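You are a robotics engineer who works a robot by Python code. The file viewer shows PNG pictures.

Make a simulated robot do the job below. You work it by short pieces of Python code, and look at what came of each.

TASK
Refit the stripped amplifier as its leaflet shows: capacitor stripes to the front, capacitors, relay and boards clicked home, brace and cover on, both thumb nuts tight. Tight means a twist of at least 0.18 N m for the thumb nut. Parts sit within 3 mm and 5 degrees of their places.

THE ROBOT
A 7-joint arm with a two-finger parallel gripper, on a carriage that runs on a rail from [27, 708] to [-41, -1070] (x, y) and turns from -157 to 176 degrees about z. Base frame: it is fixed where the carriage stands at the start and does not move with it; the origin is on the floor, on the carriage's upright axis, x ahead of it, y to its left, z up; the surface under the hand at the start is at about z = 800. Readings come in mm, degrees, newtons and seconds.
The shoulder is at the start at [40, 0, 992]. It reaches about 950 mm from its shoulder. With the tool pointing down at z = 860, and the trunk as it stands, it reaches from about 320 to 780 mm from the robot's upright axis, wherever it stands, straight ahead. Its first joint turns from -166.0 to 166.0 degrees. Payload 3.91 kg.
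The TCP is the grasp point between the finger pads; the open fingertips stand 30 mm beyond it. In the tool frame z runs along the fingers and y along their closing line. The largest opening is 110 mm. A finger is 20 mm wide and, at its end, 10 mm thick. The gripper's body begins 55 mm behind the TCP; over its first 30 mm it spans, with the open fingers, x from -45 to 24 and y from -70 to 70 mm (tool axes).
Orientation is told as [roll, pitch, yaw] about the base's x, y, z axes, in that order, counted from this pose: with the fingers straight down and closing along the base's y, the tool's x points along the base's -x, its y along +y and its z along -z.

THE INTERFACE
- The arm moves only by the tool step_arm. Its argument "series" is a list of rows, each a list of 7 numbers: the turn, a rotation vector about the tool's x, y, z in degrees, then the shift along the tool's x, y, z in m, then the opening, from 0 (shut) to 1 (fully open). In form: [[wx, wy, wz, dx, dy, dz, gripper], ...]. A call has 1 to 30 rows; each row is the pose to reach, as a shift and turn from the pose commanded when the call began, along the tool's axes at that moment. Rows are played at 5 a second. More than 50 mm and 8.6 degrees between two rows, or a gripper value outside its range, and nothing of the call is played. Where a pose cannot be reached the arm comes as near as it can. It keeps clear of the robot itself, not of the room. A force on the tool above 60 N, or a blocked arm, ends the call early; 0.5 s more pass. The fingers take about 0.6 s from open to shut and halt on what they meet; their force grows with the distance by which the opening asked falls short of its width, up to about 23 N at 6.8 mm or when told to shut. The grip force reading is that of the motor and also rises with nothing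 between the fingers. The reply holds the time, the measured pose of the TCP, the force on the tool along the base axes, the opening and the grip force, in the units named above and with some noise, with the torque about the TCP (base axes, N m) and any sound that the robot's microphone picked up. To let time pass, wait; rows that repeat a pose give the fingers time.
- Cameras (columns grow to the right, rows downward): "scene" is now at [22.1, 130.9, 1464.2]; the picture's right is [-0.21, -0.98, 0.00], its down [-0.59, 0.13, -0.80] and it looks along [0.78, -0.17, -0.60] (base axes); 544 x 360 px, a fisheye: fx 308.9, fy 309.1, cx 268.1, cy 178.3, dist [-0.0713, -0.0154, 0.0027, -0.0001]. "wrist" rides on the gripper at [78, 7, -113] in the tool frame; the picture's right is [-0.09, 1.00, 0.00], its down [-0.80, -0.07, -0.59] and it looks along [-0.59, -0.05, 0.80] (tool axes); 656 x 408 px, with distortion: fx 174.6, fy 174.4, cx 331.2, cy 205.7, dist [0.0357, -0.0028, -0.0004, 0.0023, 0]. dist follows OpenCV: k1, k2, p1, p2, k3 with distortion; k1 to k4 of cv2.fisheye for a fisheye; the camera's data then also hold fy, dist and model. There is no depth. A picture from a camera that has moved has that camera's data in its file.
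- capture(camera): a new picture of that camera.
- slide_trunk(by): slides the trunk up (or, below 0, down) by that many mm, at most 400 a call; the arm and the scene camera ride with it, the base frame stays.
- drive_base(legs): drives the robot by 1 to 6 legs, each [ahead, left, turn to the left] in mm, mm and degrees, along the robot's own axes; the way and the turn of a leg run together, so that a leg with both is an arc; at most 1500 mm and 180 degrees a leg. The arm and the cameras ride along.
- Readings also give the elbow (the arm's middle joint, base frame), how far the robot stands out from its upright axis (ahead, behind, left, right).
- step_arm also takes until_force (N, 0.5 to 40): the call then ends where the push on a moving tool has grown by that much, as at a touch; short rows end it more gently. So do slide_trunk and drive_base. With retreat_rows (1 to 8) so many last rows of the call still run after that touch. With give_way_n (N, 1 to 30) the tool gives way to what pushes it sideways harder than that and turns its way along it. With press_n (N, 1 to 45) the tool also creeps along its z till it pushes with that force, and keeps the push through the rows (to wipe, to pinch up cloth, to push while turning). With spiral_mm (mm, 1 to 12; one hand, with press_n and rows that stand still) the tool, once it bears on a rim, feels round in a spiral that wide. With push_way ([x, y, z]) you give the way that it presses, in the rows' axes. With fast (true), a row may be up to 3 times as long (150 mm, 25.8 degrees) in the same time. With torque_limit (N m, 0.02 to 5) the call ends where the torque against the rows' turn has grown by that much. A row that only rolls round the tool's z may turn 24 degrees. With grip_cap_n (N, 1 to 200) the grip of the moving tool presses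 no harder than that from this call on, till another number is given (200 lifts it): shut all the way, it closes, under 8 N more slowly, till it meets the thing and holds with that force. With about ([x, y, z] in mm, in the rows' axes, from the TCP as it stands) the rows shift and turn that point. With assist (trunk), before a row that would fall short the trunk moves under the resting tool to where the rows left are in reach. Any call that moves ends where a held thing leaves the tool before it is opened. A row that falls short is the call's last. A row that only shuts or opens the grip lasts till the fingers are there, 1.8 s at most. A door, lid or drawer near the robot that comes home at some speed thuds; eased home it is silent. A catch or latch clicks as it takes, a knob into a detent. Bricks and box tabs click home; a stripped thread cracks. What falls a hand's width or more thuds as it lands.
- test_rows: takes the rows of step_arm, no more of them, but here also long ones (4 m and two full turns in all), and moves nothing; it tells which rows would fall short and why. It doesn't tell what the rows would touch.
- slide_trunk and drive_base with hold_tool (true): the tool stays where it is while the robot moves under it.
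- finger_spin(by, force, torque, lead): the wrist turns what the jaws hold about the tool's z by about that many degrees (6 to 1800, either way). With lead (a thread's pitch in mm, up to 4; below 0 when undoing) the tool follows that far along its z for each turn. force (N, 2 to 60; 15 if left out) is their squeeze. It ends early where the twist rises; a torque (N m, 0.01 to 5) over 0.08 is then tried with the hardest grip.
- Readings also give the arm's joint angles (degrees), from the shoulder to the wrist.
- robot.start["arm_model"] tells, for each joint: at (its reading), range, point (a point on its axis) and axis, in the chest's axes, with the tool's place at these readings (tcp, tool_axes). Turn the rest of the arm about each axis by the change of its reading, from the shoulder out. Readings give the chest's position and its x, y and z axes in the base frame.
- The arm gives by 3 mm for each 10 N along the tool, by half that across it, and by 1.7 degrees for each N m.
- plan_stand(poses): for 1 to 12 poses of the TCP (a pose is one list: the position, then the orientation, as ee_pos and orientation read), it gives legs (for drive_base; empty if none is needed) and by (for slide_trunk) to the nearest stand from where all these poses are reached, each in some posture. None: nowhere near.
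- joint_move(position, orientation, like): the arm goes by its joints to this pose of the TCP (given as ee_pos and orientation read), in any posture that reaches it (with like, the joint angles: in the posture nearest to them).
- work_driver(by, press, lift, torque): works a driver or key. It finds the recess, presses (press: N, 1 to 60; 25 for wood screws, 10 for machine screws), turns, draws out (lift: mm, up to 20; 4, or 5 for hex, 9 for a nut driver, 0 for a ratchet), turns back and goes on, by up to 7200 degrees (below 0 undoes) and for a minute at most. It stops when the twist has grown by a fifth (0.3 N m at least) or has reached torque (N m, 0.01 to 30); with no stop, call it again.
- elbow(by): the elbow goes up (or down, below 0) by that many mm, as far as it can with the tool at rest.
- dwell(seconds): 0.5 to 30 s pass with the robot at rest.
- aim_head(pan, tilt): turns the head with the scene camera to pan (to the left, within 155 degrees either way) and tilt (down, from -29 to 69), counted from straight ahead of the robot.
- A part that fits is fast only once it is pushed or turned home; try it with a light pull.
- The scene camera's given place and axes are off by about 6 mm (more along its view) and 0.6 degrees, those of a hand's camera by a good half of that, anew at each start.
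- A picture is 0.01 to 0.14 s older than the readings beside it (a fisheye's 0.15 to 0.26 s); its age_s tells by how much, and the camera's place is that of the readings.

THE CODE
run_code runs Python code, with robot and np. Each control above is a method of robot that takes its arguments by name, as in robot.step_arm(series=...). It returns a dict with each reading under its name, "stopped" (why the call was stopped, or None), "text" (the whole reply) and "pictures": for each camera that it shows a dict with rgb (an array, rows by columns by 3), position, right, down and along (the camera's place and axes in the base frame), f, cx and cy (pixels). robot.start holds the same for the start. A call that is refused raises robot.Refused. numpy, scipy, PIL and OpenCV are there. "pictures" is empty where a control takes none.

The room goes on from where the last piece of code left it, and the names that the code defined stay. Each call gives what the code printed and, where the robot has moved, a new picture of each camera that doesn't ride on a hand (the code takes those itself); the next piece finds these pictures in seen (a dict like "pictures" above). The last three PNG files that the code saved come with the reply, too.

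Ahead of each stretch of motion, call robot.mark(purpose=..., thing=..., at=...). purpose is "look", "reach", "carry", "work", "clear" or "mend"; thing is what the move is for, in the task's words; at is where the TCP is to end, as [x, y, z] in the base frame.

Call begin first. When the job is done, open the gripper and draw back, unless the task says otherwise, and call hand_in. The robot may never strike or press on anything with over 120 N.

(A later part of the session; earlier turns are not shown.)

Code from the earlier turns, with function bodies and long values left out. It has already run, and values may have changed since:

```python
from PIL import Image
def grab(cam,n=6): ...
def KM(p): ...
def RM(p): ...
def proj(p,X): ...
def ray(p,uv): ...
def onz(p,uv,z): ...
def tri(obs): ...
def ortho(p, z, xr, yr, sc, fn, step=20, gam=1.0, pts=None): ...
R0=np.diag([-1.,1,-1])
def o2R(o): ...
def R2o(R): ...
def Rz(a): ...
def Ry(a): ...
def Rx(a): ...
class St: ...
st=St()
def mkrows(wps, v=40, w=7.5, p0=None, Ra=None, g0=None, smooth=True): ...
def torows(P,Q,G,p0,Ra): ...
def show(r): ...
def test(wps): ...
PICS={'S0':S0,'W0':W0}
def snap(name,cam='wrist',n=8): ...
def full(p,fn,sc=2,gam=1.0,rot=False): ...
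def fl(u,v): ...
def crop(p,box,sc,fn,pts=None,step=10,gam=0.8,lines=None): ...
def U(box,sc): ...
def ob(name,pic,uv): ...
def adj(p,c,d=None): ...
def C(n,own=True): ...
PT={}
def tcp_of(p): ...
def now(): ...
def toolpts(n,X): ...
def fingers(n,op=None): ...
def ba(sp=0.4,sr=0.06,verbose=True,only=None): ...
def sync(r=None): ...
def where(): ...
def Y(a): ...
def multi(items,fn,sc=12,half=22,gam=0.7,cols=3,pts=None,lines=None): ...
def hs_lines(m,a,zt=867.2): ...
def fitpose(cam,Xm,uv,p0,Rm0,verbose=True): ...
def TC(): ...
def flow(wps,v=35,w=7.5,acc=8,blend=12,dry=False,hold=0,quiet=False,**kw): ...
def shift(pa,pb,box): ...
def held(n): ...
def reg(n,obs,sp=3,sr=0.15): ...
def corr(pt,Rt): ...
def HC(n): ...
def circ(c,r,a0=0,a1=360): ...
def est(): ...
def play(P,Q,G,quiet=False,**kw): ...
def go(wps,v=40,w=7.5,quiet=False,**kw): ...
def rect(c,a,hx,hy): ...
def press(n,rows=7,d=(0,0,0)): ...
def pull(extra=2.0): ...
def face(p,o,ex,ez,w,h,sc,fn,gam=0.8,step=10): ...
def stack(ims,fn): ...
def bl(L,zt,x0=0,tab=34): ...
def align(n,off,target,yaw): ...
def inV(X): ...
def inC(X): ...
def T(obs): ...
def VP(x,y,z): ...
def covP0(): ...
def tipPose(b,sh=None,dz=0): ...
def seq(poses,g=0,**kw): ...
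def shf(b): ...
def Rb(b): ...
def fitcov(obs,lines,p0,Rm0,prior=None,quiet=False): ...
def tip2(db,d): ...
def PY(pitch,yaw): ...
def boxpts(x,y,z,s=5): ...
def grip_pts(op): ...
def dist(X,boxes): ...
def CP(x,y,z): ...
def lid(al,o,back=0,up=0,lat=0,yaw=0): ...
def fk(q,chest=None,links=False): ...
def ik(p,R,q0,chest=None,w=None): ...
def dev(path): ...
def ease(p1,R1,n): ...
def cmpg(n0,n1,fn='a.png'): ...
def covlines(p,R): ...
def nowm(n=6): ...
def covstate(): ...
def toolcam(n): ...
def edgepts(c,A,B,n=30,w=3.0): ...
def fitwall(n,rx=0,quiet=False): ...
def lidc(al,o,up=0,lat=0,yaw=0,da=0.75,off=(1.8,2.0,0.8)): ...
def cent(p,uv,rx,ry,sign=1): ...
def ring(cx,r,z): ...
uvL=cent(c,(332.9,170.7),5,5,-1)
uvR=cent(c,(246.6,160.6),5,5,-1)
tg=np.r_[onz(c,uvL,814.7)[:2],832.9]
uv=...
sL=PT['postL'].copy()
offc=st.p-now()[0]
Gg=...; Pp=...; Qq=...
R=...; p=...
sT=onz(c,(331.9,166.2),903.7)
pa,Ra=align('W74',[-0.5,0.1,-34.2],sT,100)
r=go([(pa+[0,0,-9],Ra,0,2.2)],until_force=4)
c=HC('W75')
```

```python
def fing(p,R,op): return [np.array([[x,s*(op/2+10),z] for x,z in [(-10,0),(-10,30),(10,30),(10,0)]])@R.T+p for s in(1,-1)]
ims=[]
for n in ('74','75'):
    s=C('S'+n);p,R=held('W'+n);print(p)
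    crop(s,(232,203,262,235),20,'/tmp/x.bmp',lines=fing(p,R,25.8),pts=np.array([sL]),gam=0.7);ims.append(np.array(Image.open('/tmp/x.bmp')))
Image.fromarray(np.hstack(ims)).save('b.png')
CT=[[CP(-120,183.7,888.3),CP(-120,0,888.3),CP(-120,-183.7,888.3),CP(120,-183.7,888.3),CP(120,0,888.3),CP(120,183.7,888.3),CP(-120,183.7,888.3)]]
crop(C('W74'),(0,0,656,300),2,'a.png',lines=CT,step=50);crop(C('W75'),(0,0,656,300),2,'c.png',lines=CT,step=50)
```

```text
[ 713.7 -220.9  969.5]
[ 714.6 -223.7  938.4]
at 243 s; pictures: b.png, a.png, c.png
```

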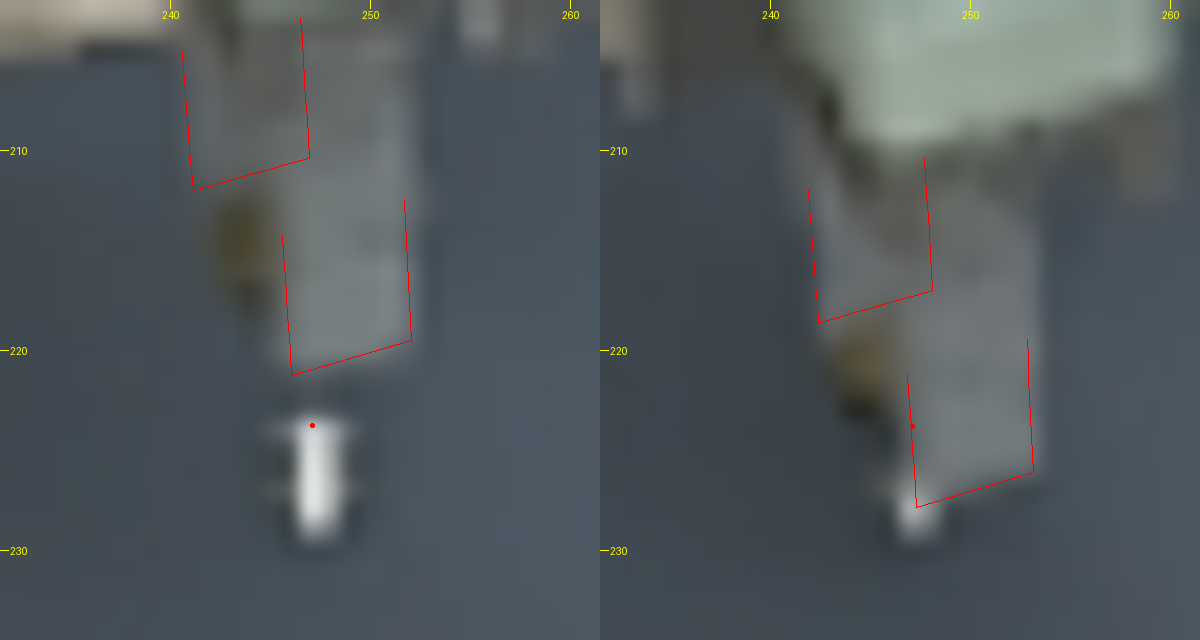

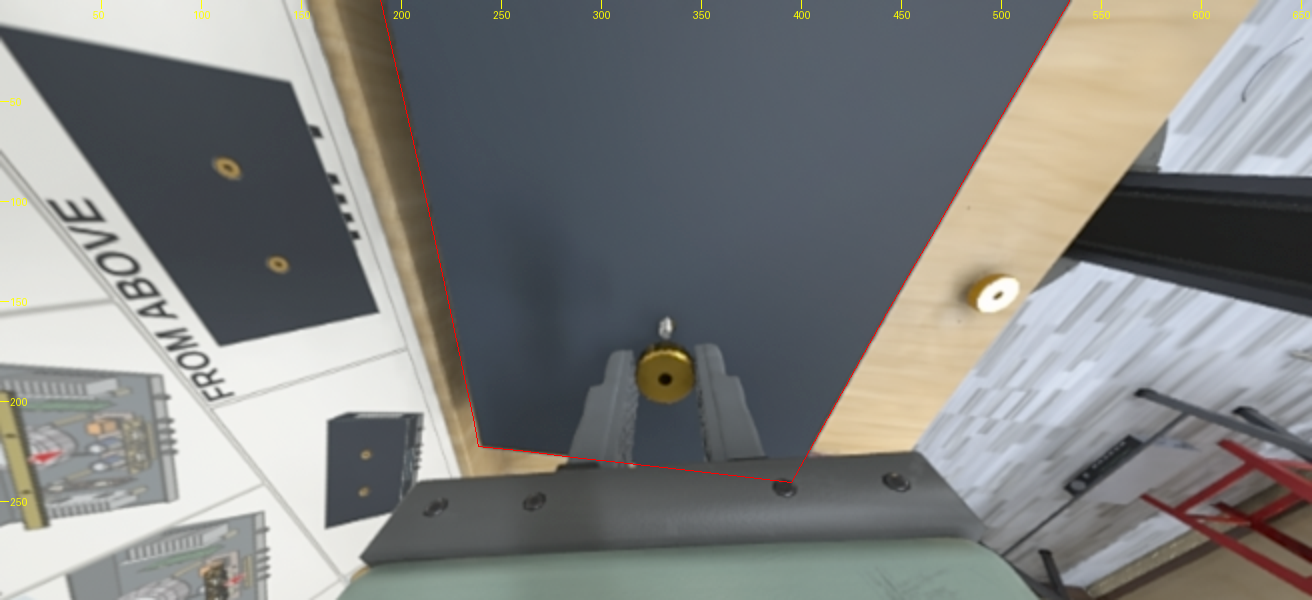

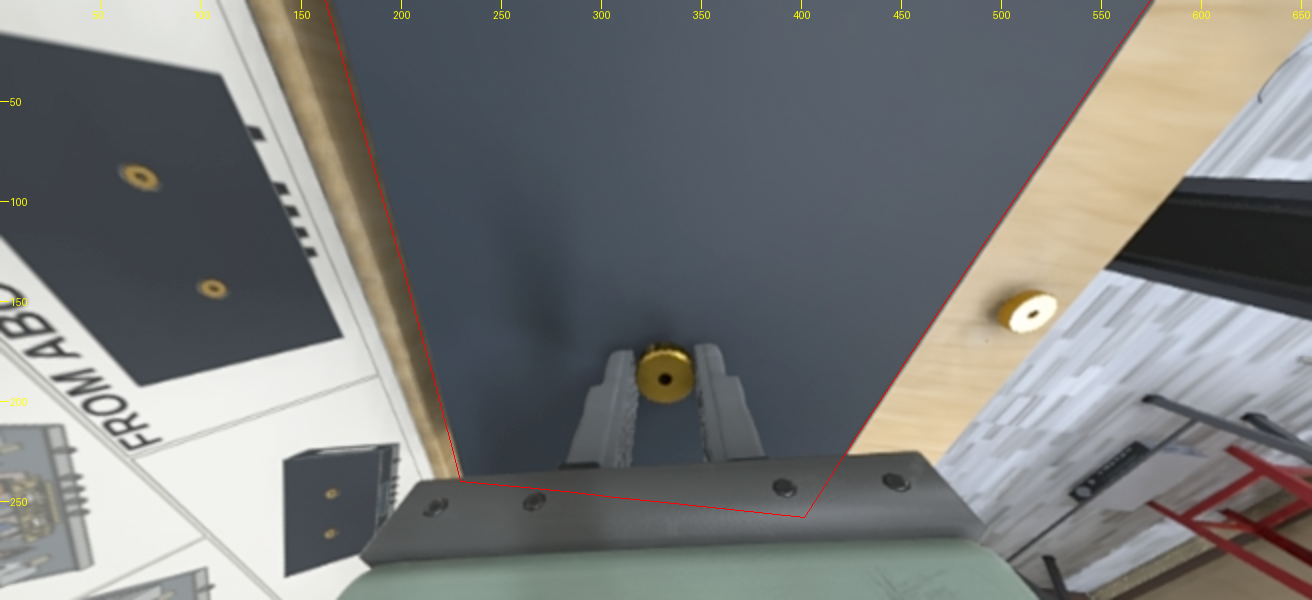

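```python
nR=np.array([470.1,-230.7,814.7]);dy=[]
for n,uv in(('W74',(498.7,147.3)),('W75',(516,156.6))):
    c=C(n);u=cent(c,uv,4,3,-1);d=ray(c,u)[0];X=c['position']+d*((nR-c['position'])@d);print(n,u,X-nR);dy.append((X-nR)[1])
p,R=held('W75');b=p+R@R0@[-0.5,0.1,-34.2];err=b-sT;err[1]-=dy[1]-dy[0];print('err',err)
if np.abs(err[:2]).max()<3.5:
    q=st.p+[-err[0],-err[1],0]
    r=go([(q,None,0)]*2,quiet=True)
    robot.mark(purpose='work',thing='thumb nut',at=[float(sT[0]),float(sT[1]),922.5])
    r=go([(q,None,0)]*5,press_n=6,spiral_mm=2.5)
    snap('W76');snap('S76','scene',20);print('nut bottom z',nowm()[0][2]-34.2)
    c=HC('W76');crop(c,(295,145,375,225),10,'a.png',lines=[circ([-0.5,0.1,-18.2],13),circ([-0.5,0.1,-18.2],3)],gam=0.7)
```

```text
W74 [498.6 147.3] [-0.6 -1.5  0.2]
W75 [516.1 156.7] [-0.5 -1.8  0. ]
err [ 0.7 -2.5  0.5]
  tcp [ 714.6 -220.9  938.3] [ -0.1   0.2 100. ] | cmd [ 713.2 -221.   938.4] [-0.  -0.1 99.9]
t 248.3 pos [713.6, -219.4, 928.6] ori [-0.1, 0.0, 100.1] F [-0.3, 0.1, 0.8] T [0.05, -0.04, -0.01] open 25.8 gf 23.1 J [22.0, 76.4, 62.0, 58.3, -63.0, 74.6, -71.0] stop stopped in row 5: it sank and bears again, or is held from two sides; the commanded pose is now the measured one
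   >> mean force: [0.0, 0.08, 3.92] | joints allow a turn about the tool's z of: [280.0, -100.0] | the tool went since the first touch: [-1.3, -1.1, -10.6] | stopped in row 5: it sank and bears again, or is held from two sides; the commanded pose is now the measured one
  tcp [ 714.  -221.5  928.1] [ -0.1   0.2 100.2] | cmd [ 714.  -221.5  928.1] [ -0.1   0.2 100.2]
nut bottom z 893.9083412472698
at 248 s; pictures: scene, a.png
```

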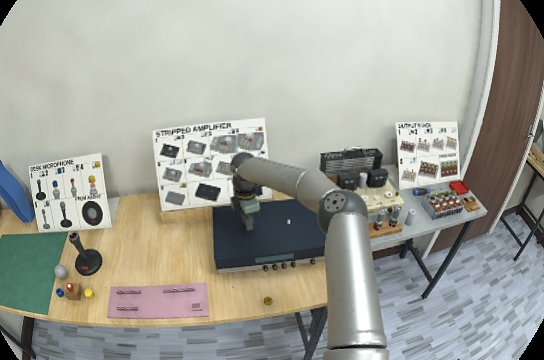

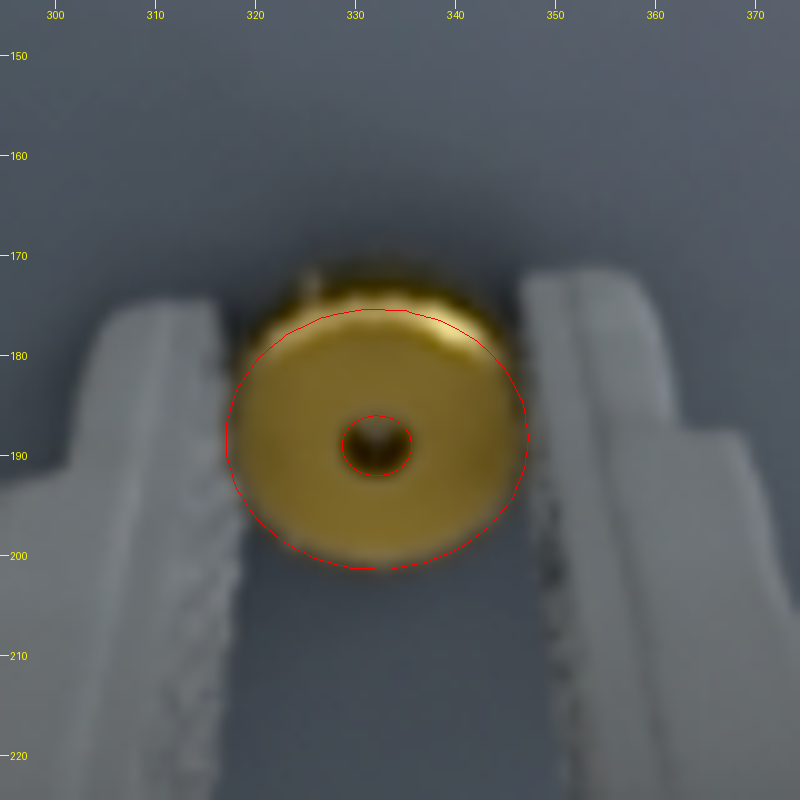

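```python
def roll(angs,g=0,**kw):
    r=robot.step_arm(series=[[0,0,float(a),0,0,0,g/110] for a in angs],**kw);show(r);sync(r);st.g=g/110;where();return r
r=roll([8,24,46,69,92,115,138,161,184,207,230,250,264,270],press_n=4,torque_limit=0.22)
snap('W77');snap('S77','scene',20);print('nut bottom z',nowm()[0][2]-34.2)
c=HC('W77');crop(c,(295,145,375,225),10,'a.png',lines=[circ([-0.5,0.1,-18.2],13),circ([-0.5,0.1,-18.2],3)],gam=0.7)
```

```text
t 251.8 pos [712.8, -219.7, 929.0] ori [-0.3, 0.0, -170.1] F [-1.3, 1.3, 2.7] T [-0.02, -0.03, 0.01] open 25.8 gf 23.1 J [-1.4, 62.4, 2.7, 58.1, -2.4, 59.6, 173.8] stop None
   >> joints allow a turn about the tool's z of: [10.0, -360.0]
  tcp [ 714.5 -221.2  928.9] [  -0.1    0.  -170.1] | cmd [ 714.5 -221.2  928.9] [  -0.1    0.  -170.1]
nut bottom z 894.685259146885
at 252 s; pictures: scene, a.png
```

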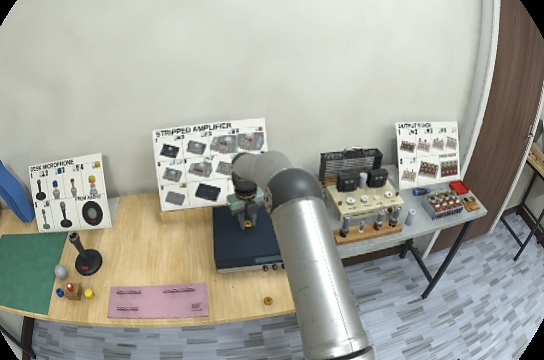

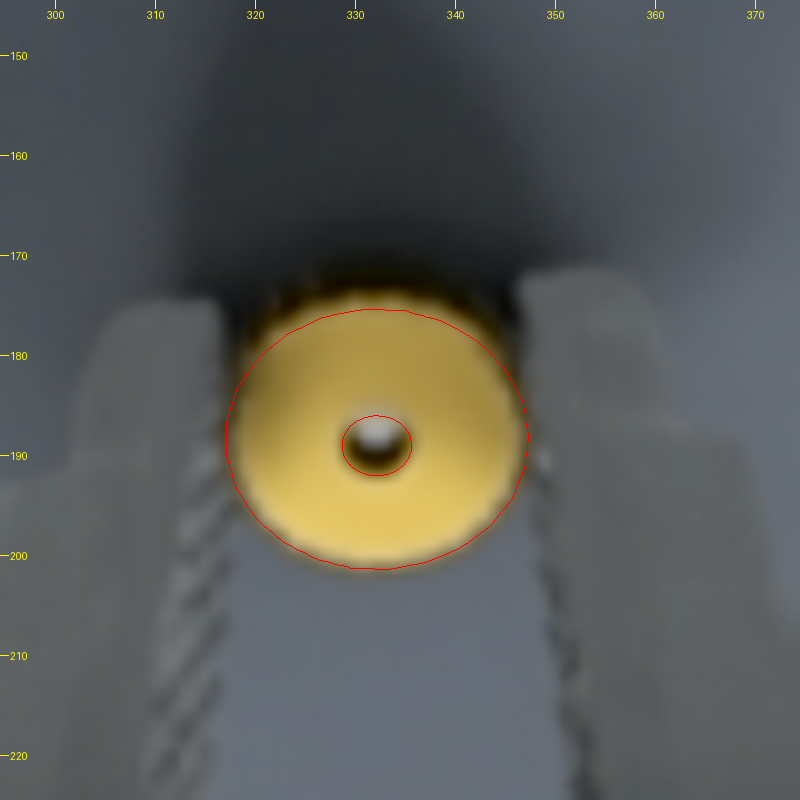

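```python
r=robot.finger_spin(by=1800,force=15,torque=0.25,lead=1.0);show(r);sync(r);st.g=r['opening']/110;where()
snap('W78');snap('S78','scene',20)
c=HC('W78');crop(c,(295,145,375,225),10,'a.png',lines=[circ([-0.5,0.1,-18.2],13),circ([-0.5,0.1,-18.2],3)],gam=0.7)
```

```text
t 308.6 pos [713.1, -219.2, 923.9] ori [-0.4, -0.2, -44.8] F [-0.2, 0.4, -0.7] T [-0.03, 0.01, 0.02] open 40.7 gf 0.1 J [-4.9, 63.0, -4.2, 57.7, 3.7, 59.7, 45.8] stop the twist at the wrist rose to the torque asked for
   >> mean force: [0.09, 0.27, 0.29] | fingers rolled: 1188.0 | strokes: 10 | stopped: the twist at the wrist rose to the torque asked for
  tcp [ 714.3 -219.3  924.3] [ -0.5  -0.2 -44.8] | cmd [ 714.3 -219.3  924.3] [ -0.5  -0.2 -44.8]
at 309 s; pictures: scene, a.png
```

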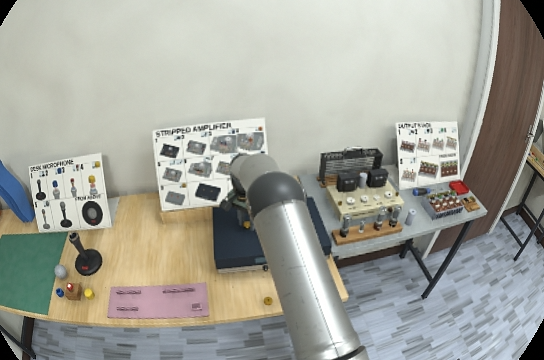

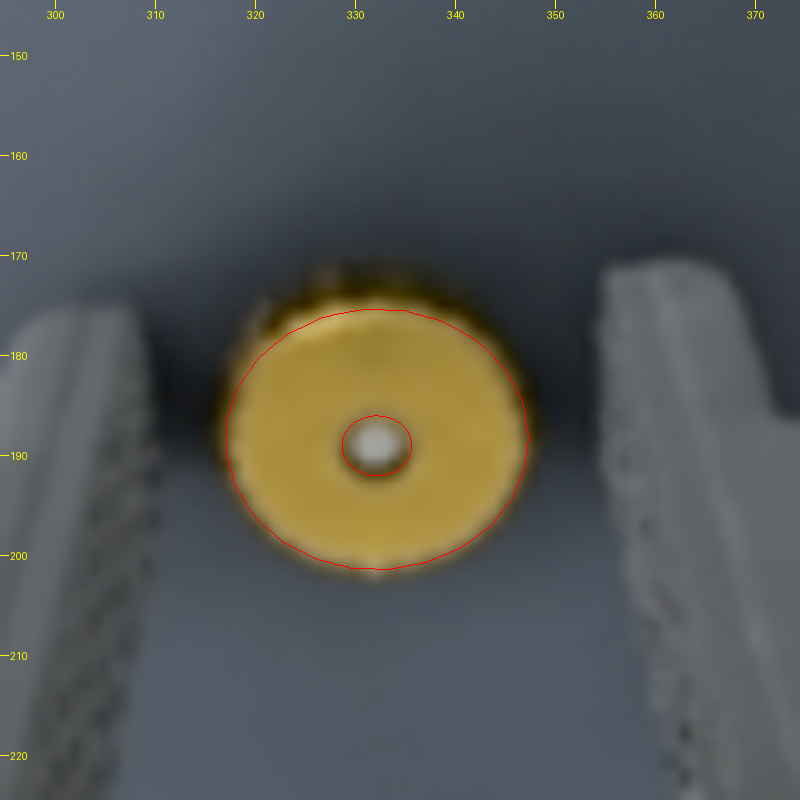

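```python
Pp,Qq,Gg=flow([(st.p+[0,0,48],None,42),(np.r_[nR[0]+25,nR[1],965],Y(0),44),(np.r_[nR[:2],905],Y(0),44),(np.r_[nR[:2],870],Y(0),44,22)],v=42,w=8,blend=12,dry=True)
r=test(list(zip(Pp,Qq)))
if 'every row' in r['text']:
    robot.mark(purpose='reach',thing='thumb nut',at=[float(nR[0]),float(nR[1]),833.0])
    r=play(Pp,Qq,Gg);snap('W79');snap('S79','scene')
    c=C('W79');bk=multi([(c,nR)],'b.png',sc=14,half=24,lines=[circ(nR,13),circ(nR,3)])
    crop(C('S79'),(205,190,345,290),8,'a.png',gam=0.7)
```

```text
every row is in reach
t 311.8 pos [468.9, -232.1, 869.1] ori [-0.2, 0.1, 0.3] F [-0.9, 0.4, -0.2] T [0.0, 0.02, -0.03] open 43.5 gf 0.0 J [0.4, 41.4, 3.6, 118.4, -7.2, 20.5, 8.8] stop None
   >> joints allow a turn about the tool's z of: [230.0, -230.0]
  tcp [ 469.  -233.8  869.3] [-0.1  0.1  0.3] | cmd [ 470.1 -230.7  870. ] [0. 0. 0.]
at 312 s; pictures: scene, b.png, a.png
```

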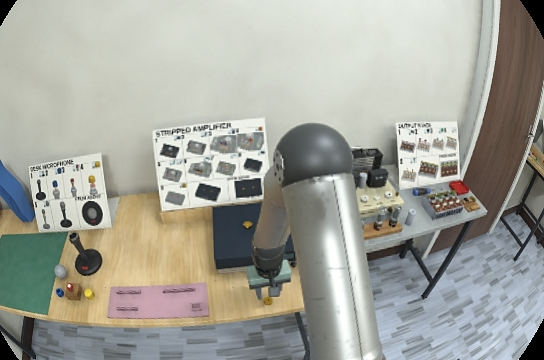

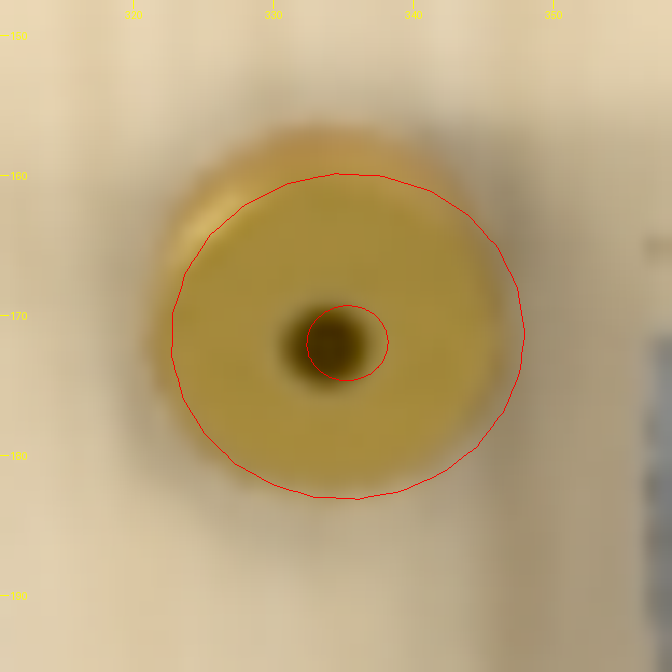

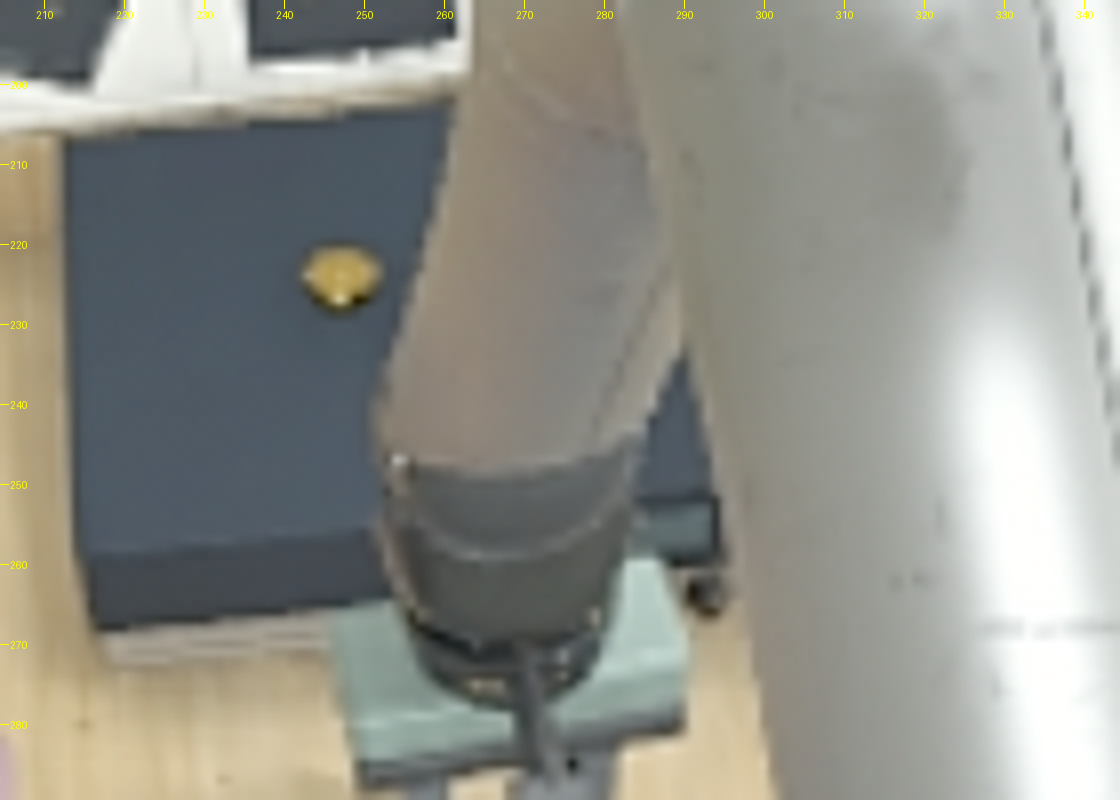

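```python
c=C('W79');uv=cent(c,(333.8,172.1),5,5,-1)
p,R=held('W79');tg=np.r_[onz(c,uv,814.7)[:2],832.9];print(p,tg)
r=flow([(st.p+(tg-p),Y(0)@R.T@st.R,40)],v=16,blend=0)
snap('W80');c=HC('W80');uv=cent(c,proj(c,[0,0,-18.2])[0],7,7,-1);nh=onz(c,uv,-18.2);print('nut in hand',nh)
if abs(r['ft_force'][2])<3 and abs(nh[0])<1.0 and abs(nh[1])<2.5:
    r=go([(st.p,None,0)]);snap('W80');c=HC('W80');uv=cent(c,proj(c,[0,0,-18.2])[0],7,7,-1);nh=onz(c,uv,-18.2);print('nut in hand',uv,nh)
    sR=PT['postR'].copy();offc=st.p-now()[0]
    Pp,Qq,Gg=flow([(st.p+[0,0,40],None,0),(st.p+[30,-14,135],Y(28),0),(np.r_[sR[:2],970]+offc*[1,1,0.3],Y(95),0)],v=42,w=8,blend=16,dry=True)
    t=test(list(zip(Pp,Qq)))
    if 'every row' in t['text'] and 24<r['opening']<28:
        robot.mark(purpose='carry',thing='thumb nut',at=[float(sR[0]),float(sR[1]),928.0])
        r=play(Pp,Qq,Gg);snap('W81');snap('S81','scene',20)
        c=C('W81');crop(c,(295,135,375,215),12,'a.png',lines=[circ(sR,3),circ(sR-[0,0,15.4],3.75)],gam=0.7);crop(c,(0,0,656,300),2,'b.png',lines=CT,step=50)
```

```text
[ 469.  -233.8  869.3] [ 470.3 -232.2  832.9]
t 312.9 pos [470.6, -232.1, 833.1] ori [-0.3, 0.1, -0.2] F [-0.3, -0.3, -0.4] T [0.01, 0.04, -0.01] open 40.7 gf 0.0 J [-0.6, 46.8, 2.6, 116.9, -7.2, 16.6, 9.5] stop None
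   >> joints allow a turn about the tool's z of: [230.0, -230.0]
  tcp [ 470.1 -232.9  832.9] [-0.2  0.1 -0.2] | cmd [ 471.4 -229.2  833.6] [ 0.1 -0.1 -0.3]
nut in hand [  0.3   0.1 -18.2]
t 313.5 pos [470.6, -231.8, 833.2] ori [0.1, 0.1, -0.1] F [-0.9, 0.0, 0.8] T [-0.04, 0.0, 0.0] open 25.5 gf 23.4 J [-0.1, 46.8, 3.0, 116.9, -7.2, 16.4, 9.2] stop None
   >> mean force: [0.17, 0.07, 0.25] | joints allow a turn about the tool's z of: [230.0, -230.0]
  tcp [ 470.4 -232.1  833.3] [ 0.2 -0.1 -0.2] | cmd [ 471.4 -229.2  833.6] [ 0.1 -0.1 -0.3]
nut in hand [332.2 190. ] [  0.4   0.  -18.2]
every row is in reach
t 317.4 pos [704.5, -354.2, 968.2] ori [0.1, 0.2, 95.3] F [0.3, 1.0, -0.2] T [0.02, -0.01, 0.0] open 25.5 gf 23.1 J [21.5, 61.5, 28.2, 58.5, -27.3, 65.8, -90.5] stop None
   >> joints allow a turn about the tool's z of: [290.0, -90.0]
  tcp [ 704.6 -354.5  969.6] [ 0.1  0.2 95.3] | cmd [ 704.8 -354.1  970.1] [ 0.  0. 95.]
at 317 s; pictures: scene, a.png, b.png
```

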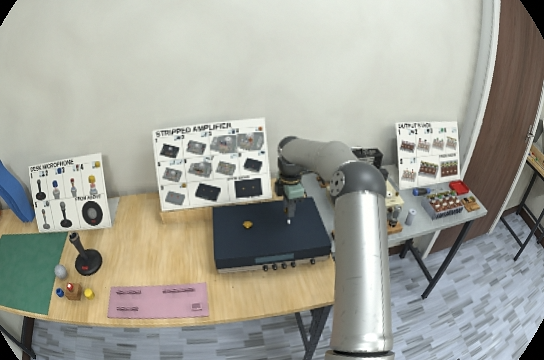

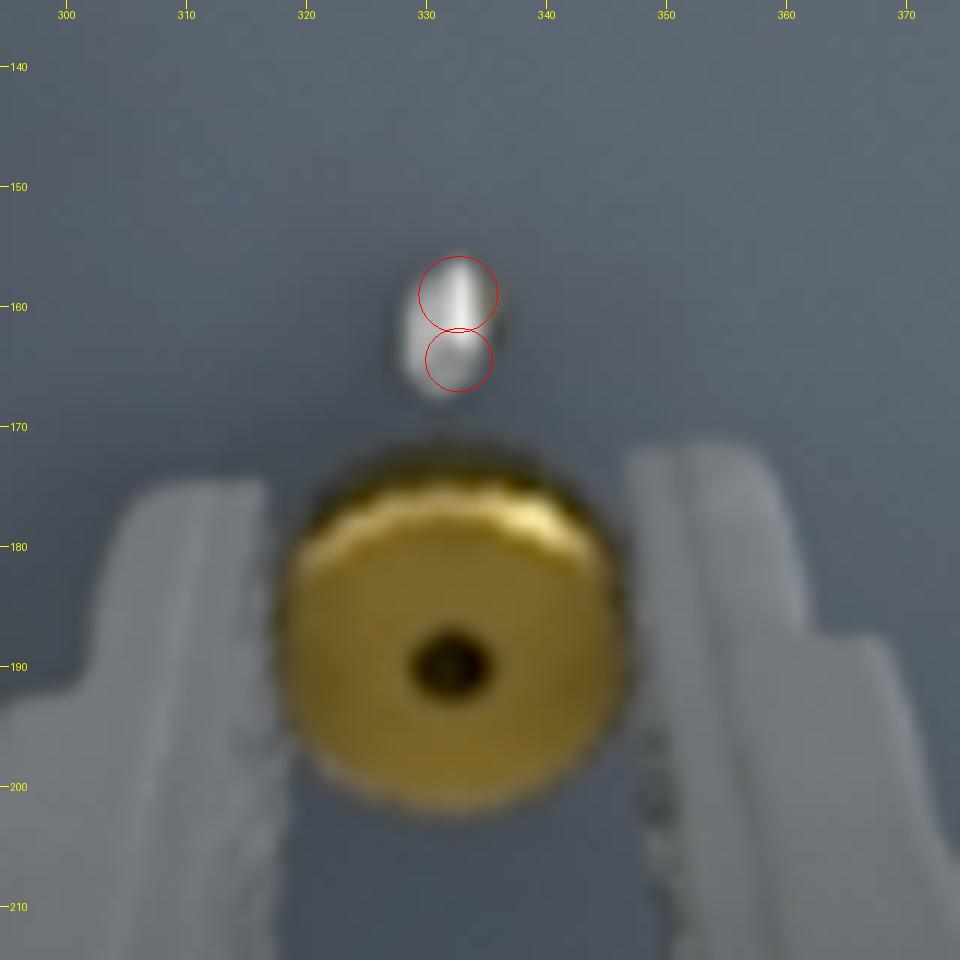

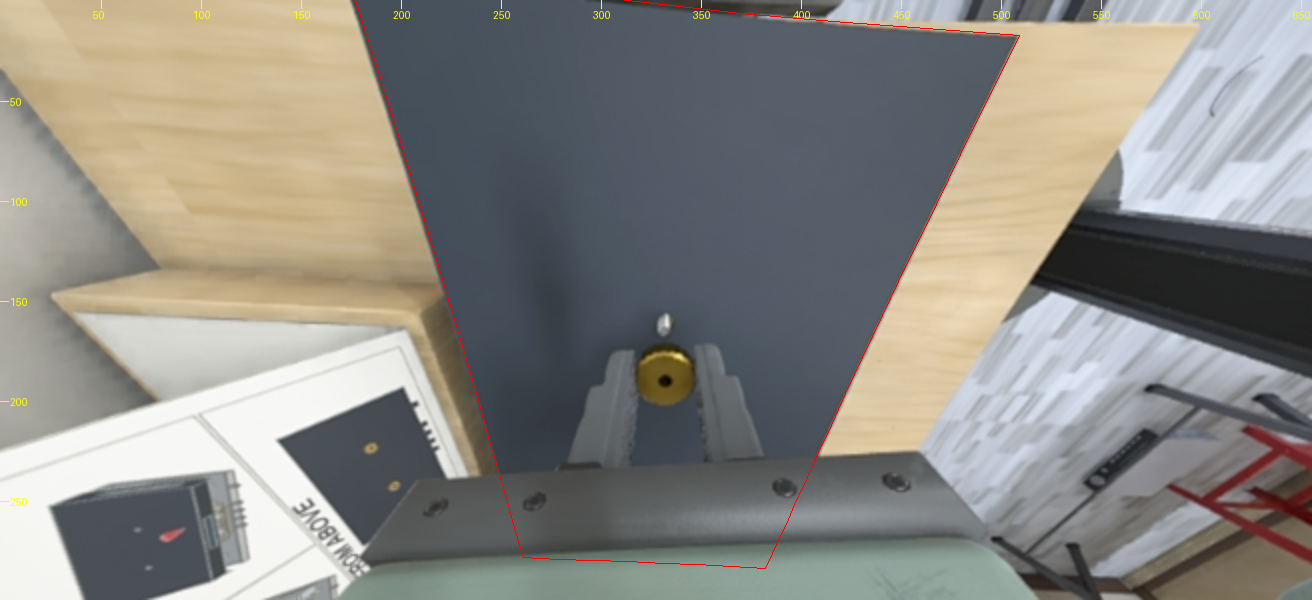

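```python
c=C('W81');sT=onz(c,(331.2,164.8),903.7);print(sT)
pa,Ra=align('W81',[0.4,0.0,-34.2],sT,95)
r=go([(pa+[0,0,22],Ra,0,14),(pa+[0,0,5],Ra,0,10)],quiet=True)
p,R=est();err=p+R@R0@[0.4,0,-34.2]-sT;print('err',err)
robot.mark(purpose='work',thing='thumb nut',at=[float(sT[0]),float(sT[1]),924.0])
q=st.p+[-0.8*err[0],-0.8*err[1],-3.5]
r=go([(q,None,0)],quiet=True)
r=go([(q,None,0)]*5,press_n=6,spiral_mm=2.5)
snap('W82');print('nut bottom z',nowm()[0][2]-34.2)
c=HC('W82');crop(c,(295,145,375,225),10,'a.png',lines=[circ([0.4,0,-18.2],13),circ([0.4,0,-18.2],3)],gam=0.7)
```

```text
[ 705.5 -356.7  903.7]
tip [ 704.5 -354.2  935.4] err [-1.   2.5 31.7] ori [ 0.1  0.2 95.3]
  tcp [ 707.3 -359.9  943.2] [-0.2 -0.3 94.7] | cmd [ 705.7 -356.7  943.4] [-0.1 -0.2 94.7]
err [ 1.6 -2.5  5.3]
  tcp [ 704.5 -357.6  939.8] [-0.1 -0.3 94.8] | cmd [ 704.4 -354.7  939.9] [-0.1 -0.2 94.7]
t 336.9 pos [704.8, -356.4, 926.2] ori [0.0, -0.3, 94.3] F [4.5, 0.4, 4.0] T [0.03, 0.17, 0.05] open 24.9 gf 23.2 J [21.1, 64.7, 26.5, 58.9, -26.9, 61.9, -90.0] stop None
   >> mean force: [0.63, -0.16, 4.56] | joints allow a turn about the tool's z of: [290.0, -90.0] | the tool went since the first touch: [0.0, 0.0, -0.6]
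  tcp [ 704.9 -356.3  925.7] [-0.1 -0.2 94.3] | cmd [ 704.4 -354.7  939.9] [-0.1 -0.2 94.7]
nut bottom z 891.5128166981011
at 337 s; pictures: scene, a.png
```

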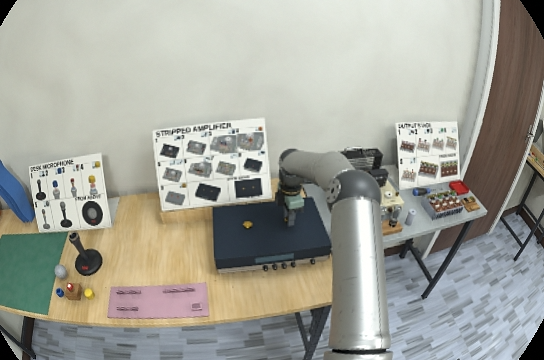

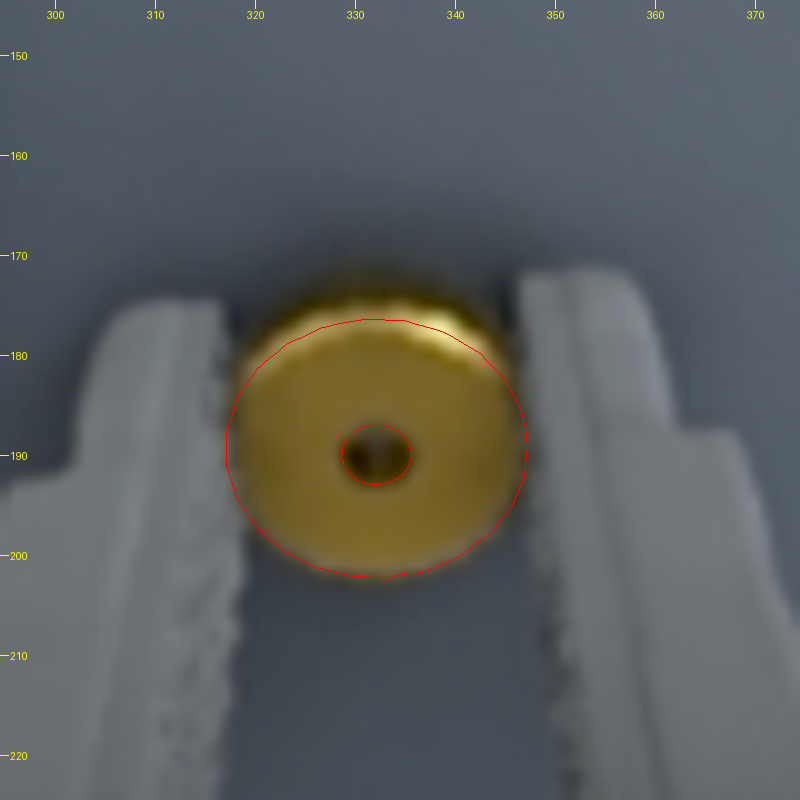

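```python
sync();d=st.R.T@np.array([0.0007,0,0])
r=robot.step_arm(series=[[0,0,float(a),float(d[0]),float(d[1]),0,0] for a in [8,24,46,69,92,115,138,161,184,207,230,250,264,270]],press_n=4,torque_limit=0.22);show(r);sync(r);where()
if not r['stopped']:
    r=robot.finger_spin(by=1800,force=15,torque=0.25,lead=1.0);show(r);sync(r);st.g=r['opening']/110;where()
snap('W83');snap('S83','scene',20)
c=HC('W83');crop(c,(295,145,375,225),10,'a.png',lines=[circ([0.4,0,-18.2],13),circ([0.4,0,-18.2],3)],gam=0.7);full(PICS['W83'],'b.png',2)
```

```text
t 340.4 pos [703.9, -355.9, 926.1] ori [-0.2, 0.1, -176.4] F [-0.2, 0.4, 2.7] T [-0.06, -0.02, 0.01] open 24.9 gf 22.7 J [-4.3, 65.0, -28.2, 59.2, 29.3, 62.0, 153.3] stop None
   >> joints allow a turn about the tool's z of: [20.0, -360.0]
  tcp [ 705.  -356.2  924.5] [  -0.2    0.2 -176.5] | cmd [ 705.  -356.2  924.5] [  -0.2    0.2 -176.5]
t 397.2 pos [704.2, -356.0, 922.3] ori [0.2, 0.2, 0.7] F [-0.7, 0.3, -0.3] T [0.01, 0.02, -0.02] open 40.3 gf 0.0 J [10.0, 62.6, 2.7, 58.7, -2.7, 59.2, -8.1] stop the twist at the wrist rose to the torque asked for
   >> mean force: [-0.25, 0.07, -0.38] | fingers rolled: 1196.0 | strokes: 10 | stopped: the twist at the wrist rose to the torque asked for
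  tcp [ 703.8 -356.5  922.5] [0.1 0.5 0.7] | cmd [ 703.8 -356.5  922.5] [0.1 0.5 0.7]
at 397 s; pictures: scene, a.png, b.png
```

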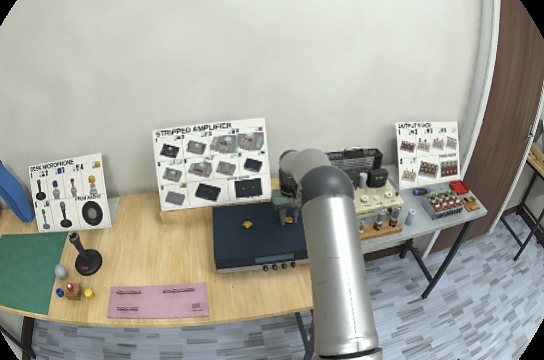

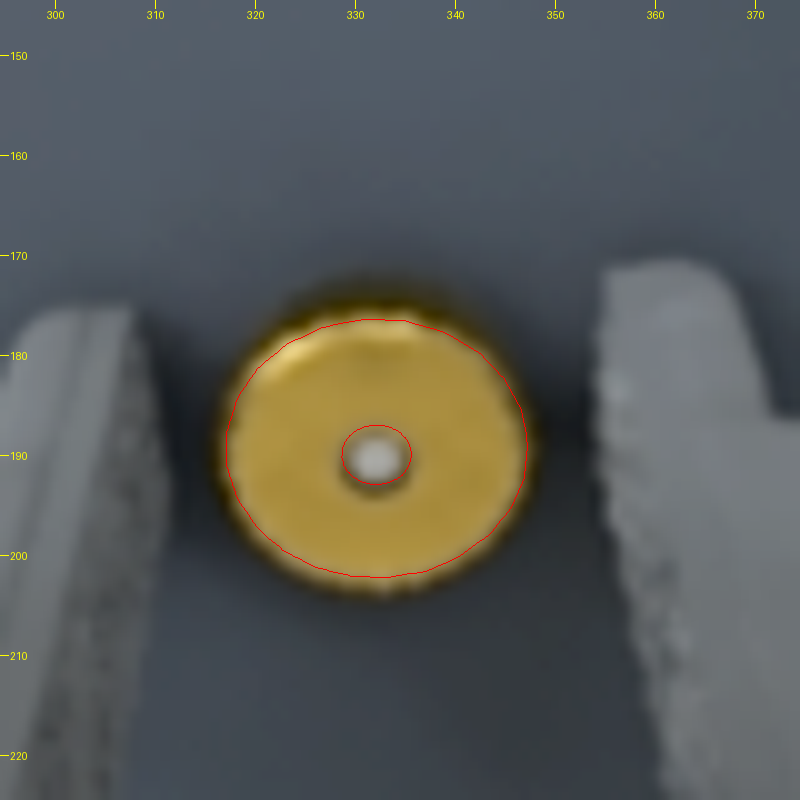

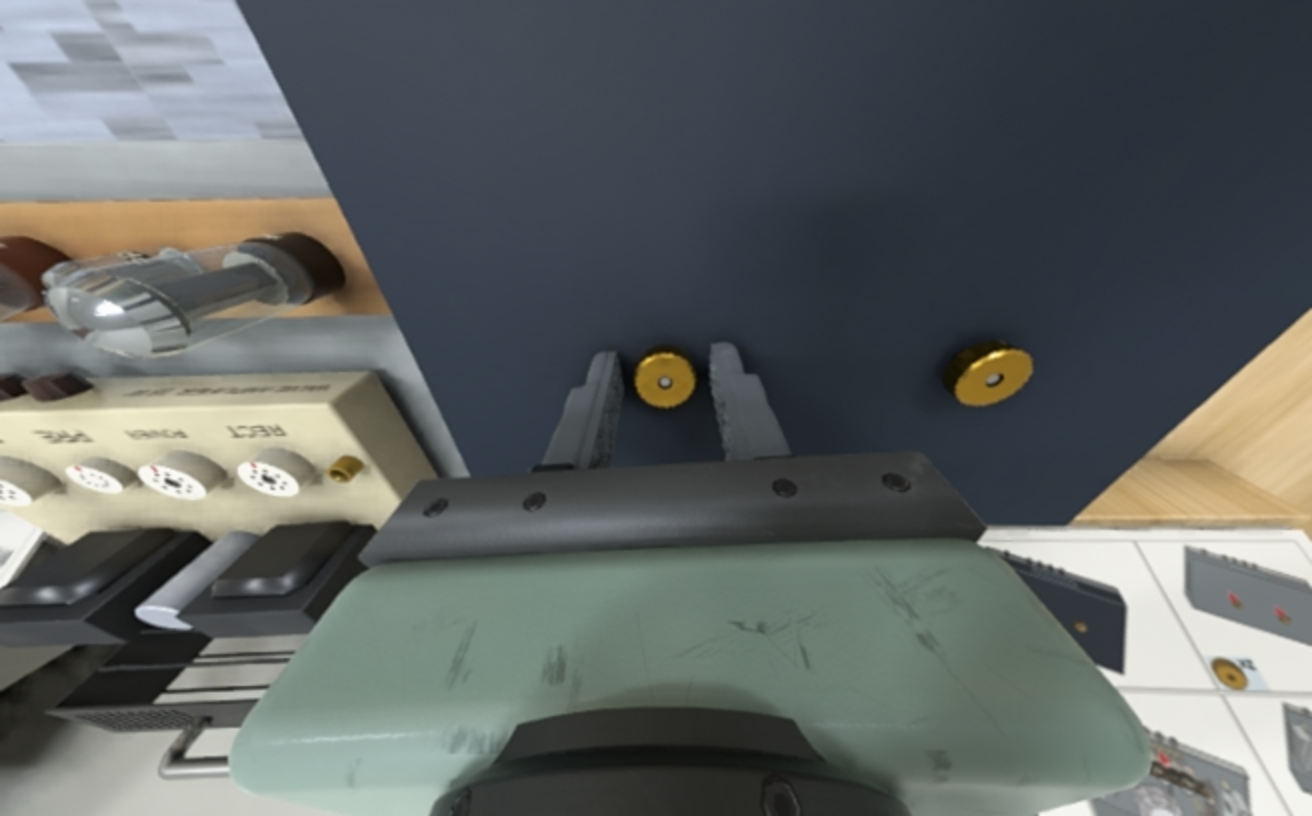

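```python
robot.mark(purpose='clear',thing='thumb nut',at=[620,-357,1110])
r=flow([(st.p+[0,0,55],None,55),([620,-357,1110],None,100)],v=42,blend=14)
snap('W84');snap('S84','scene',20)
crop(C('W84'),(0,0,656,300),2,'a.png',lines=CT,step=50,gam=0.8,pts=np.array([PT['postL'],PT['postR']]));full(PICS['S84'],'b.png',2)
crop(C('S84'),(205,190,345,290),8,'c.png',gam=0.7,lines=CT)
```

```text
t 399.8 pos [619.5, -354.9, 1111.2] ori [0.1, 0.3, 0.8] F [-0.9, -0.6, -0.4] T [0.02, -0.02, 0.0] open 101.2 gf 0.0 J [11.8, 36.0, 3.0, 77.5, -1.9, 66.9, -9.5] stop None
   >> joints allow a turn about the tool's z of: [210.0, -190.0]
  tcp [ 618.1 -357.7 1111.3] [0.2 0.4 0.8] | cmd [ 620. -357. 1110.] [0.1 0.5 0.7]
at 400 s; pictures: scene, a.png, b.png, c.png
```

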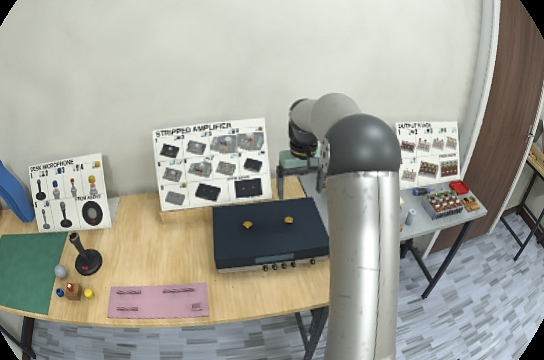

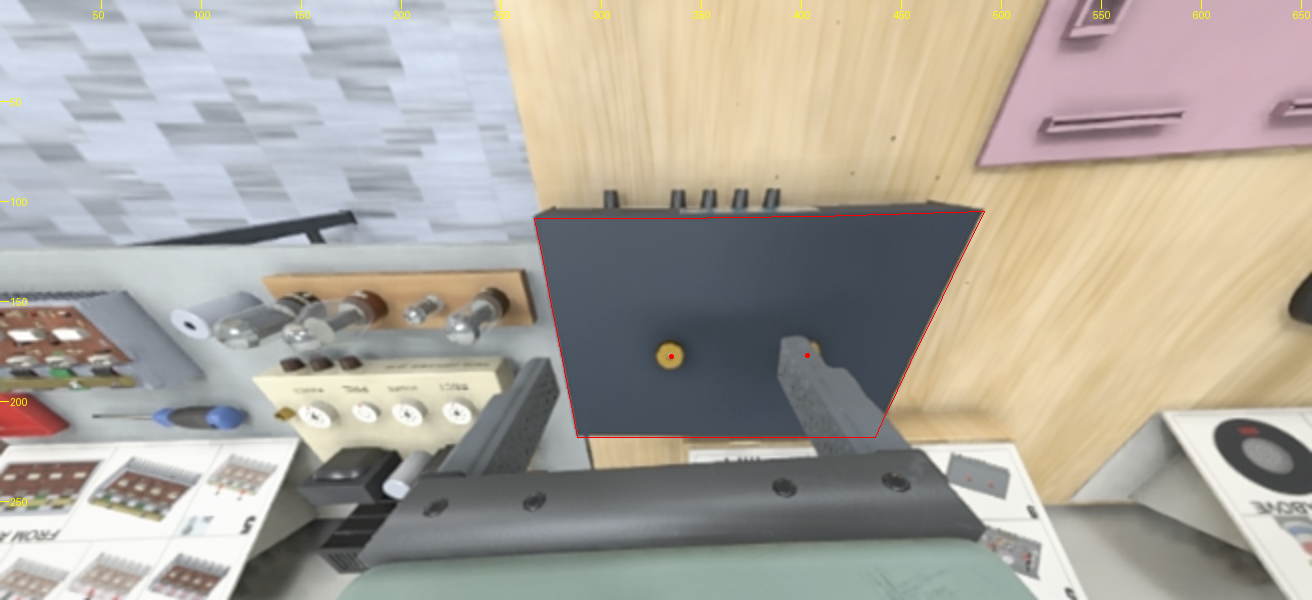

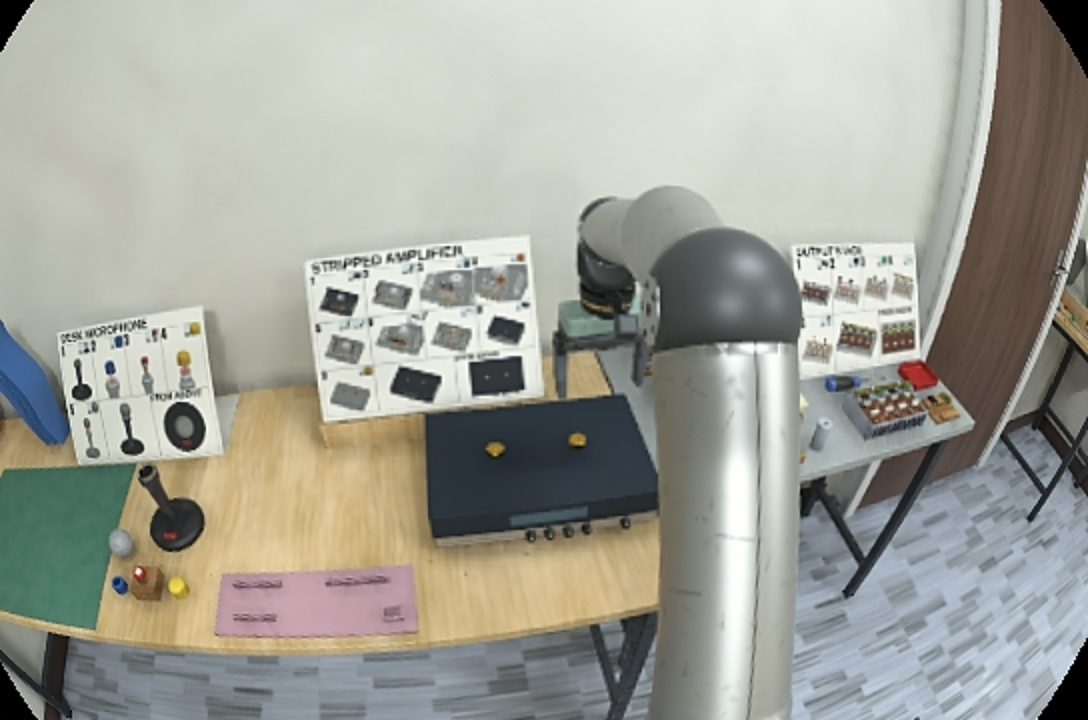

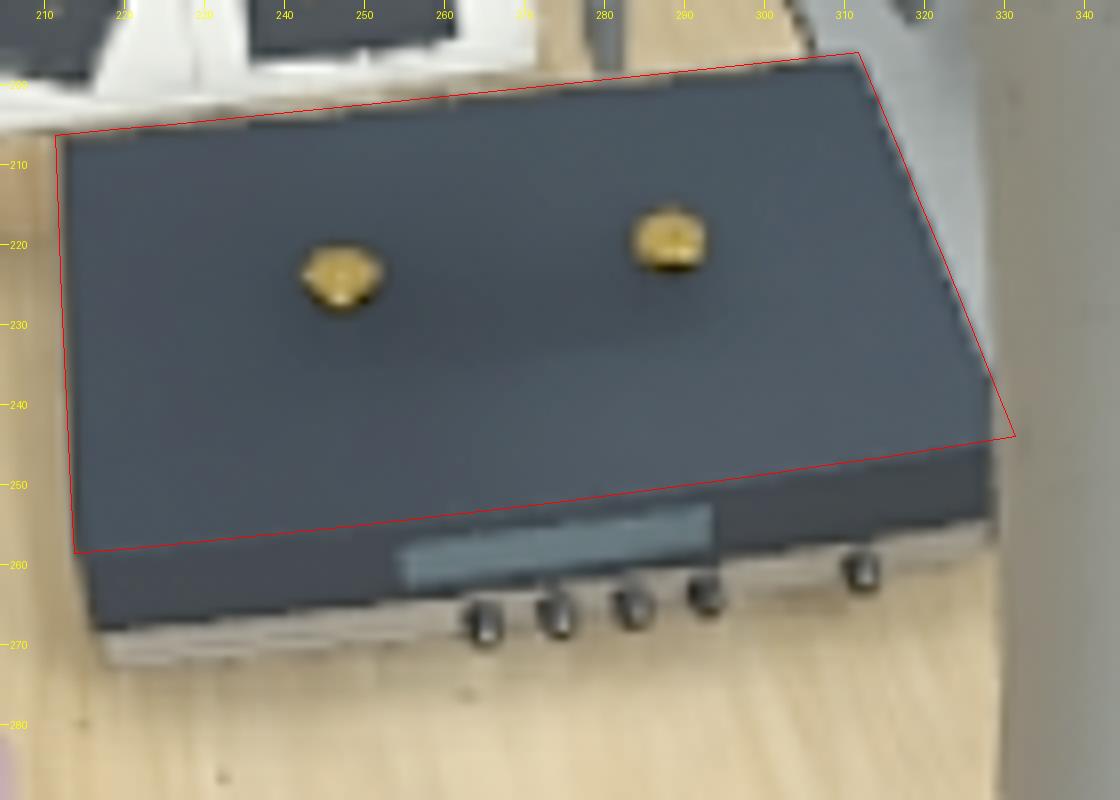

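Request:
hand_in()

```text
Handed in.
```

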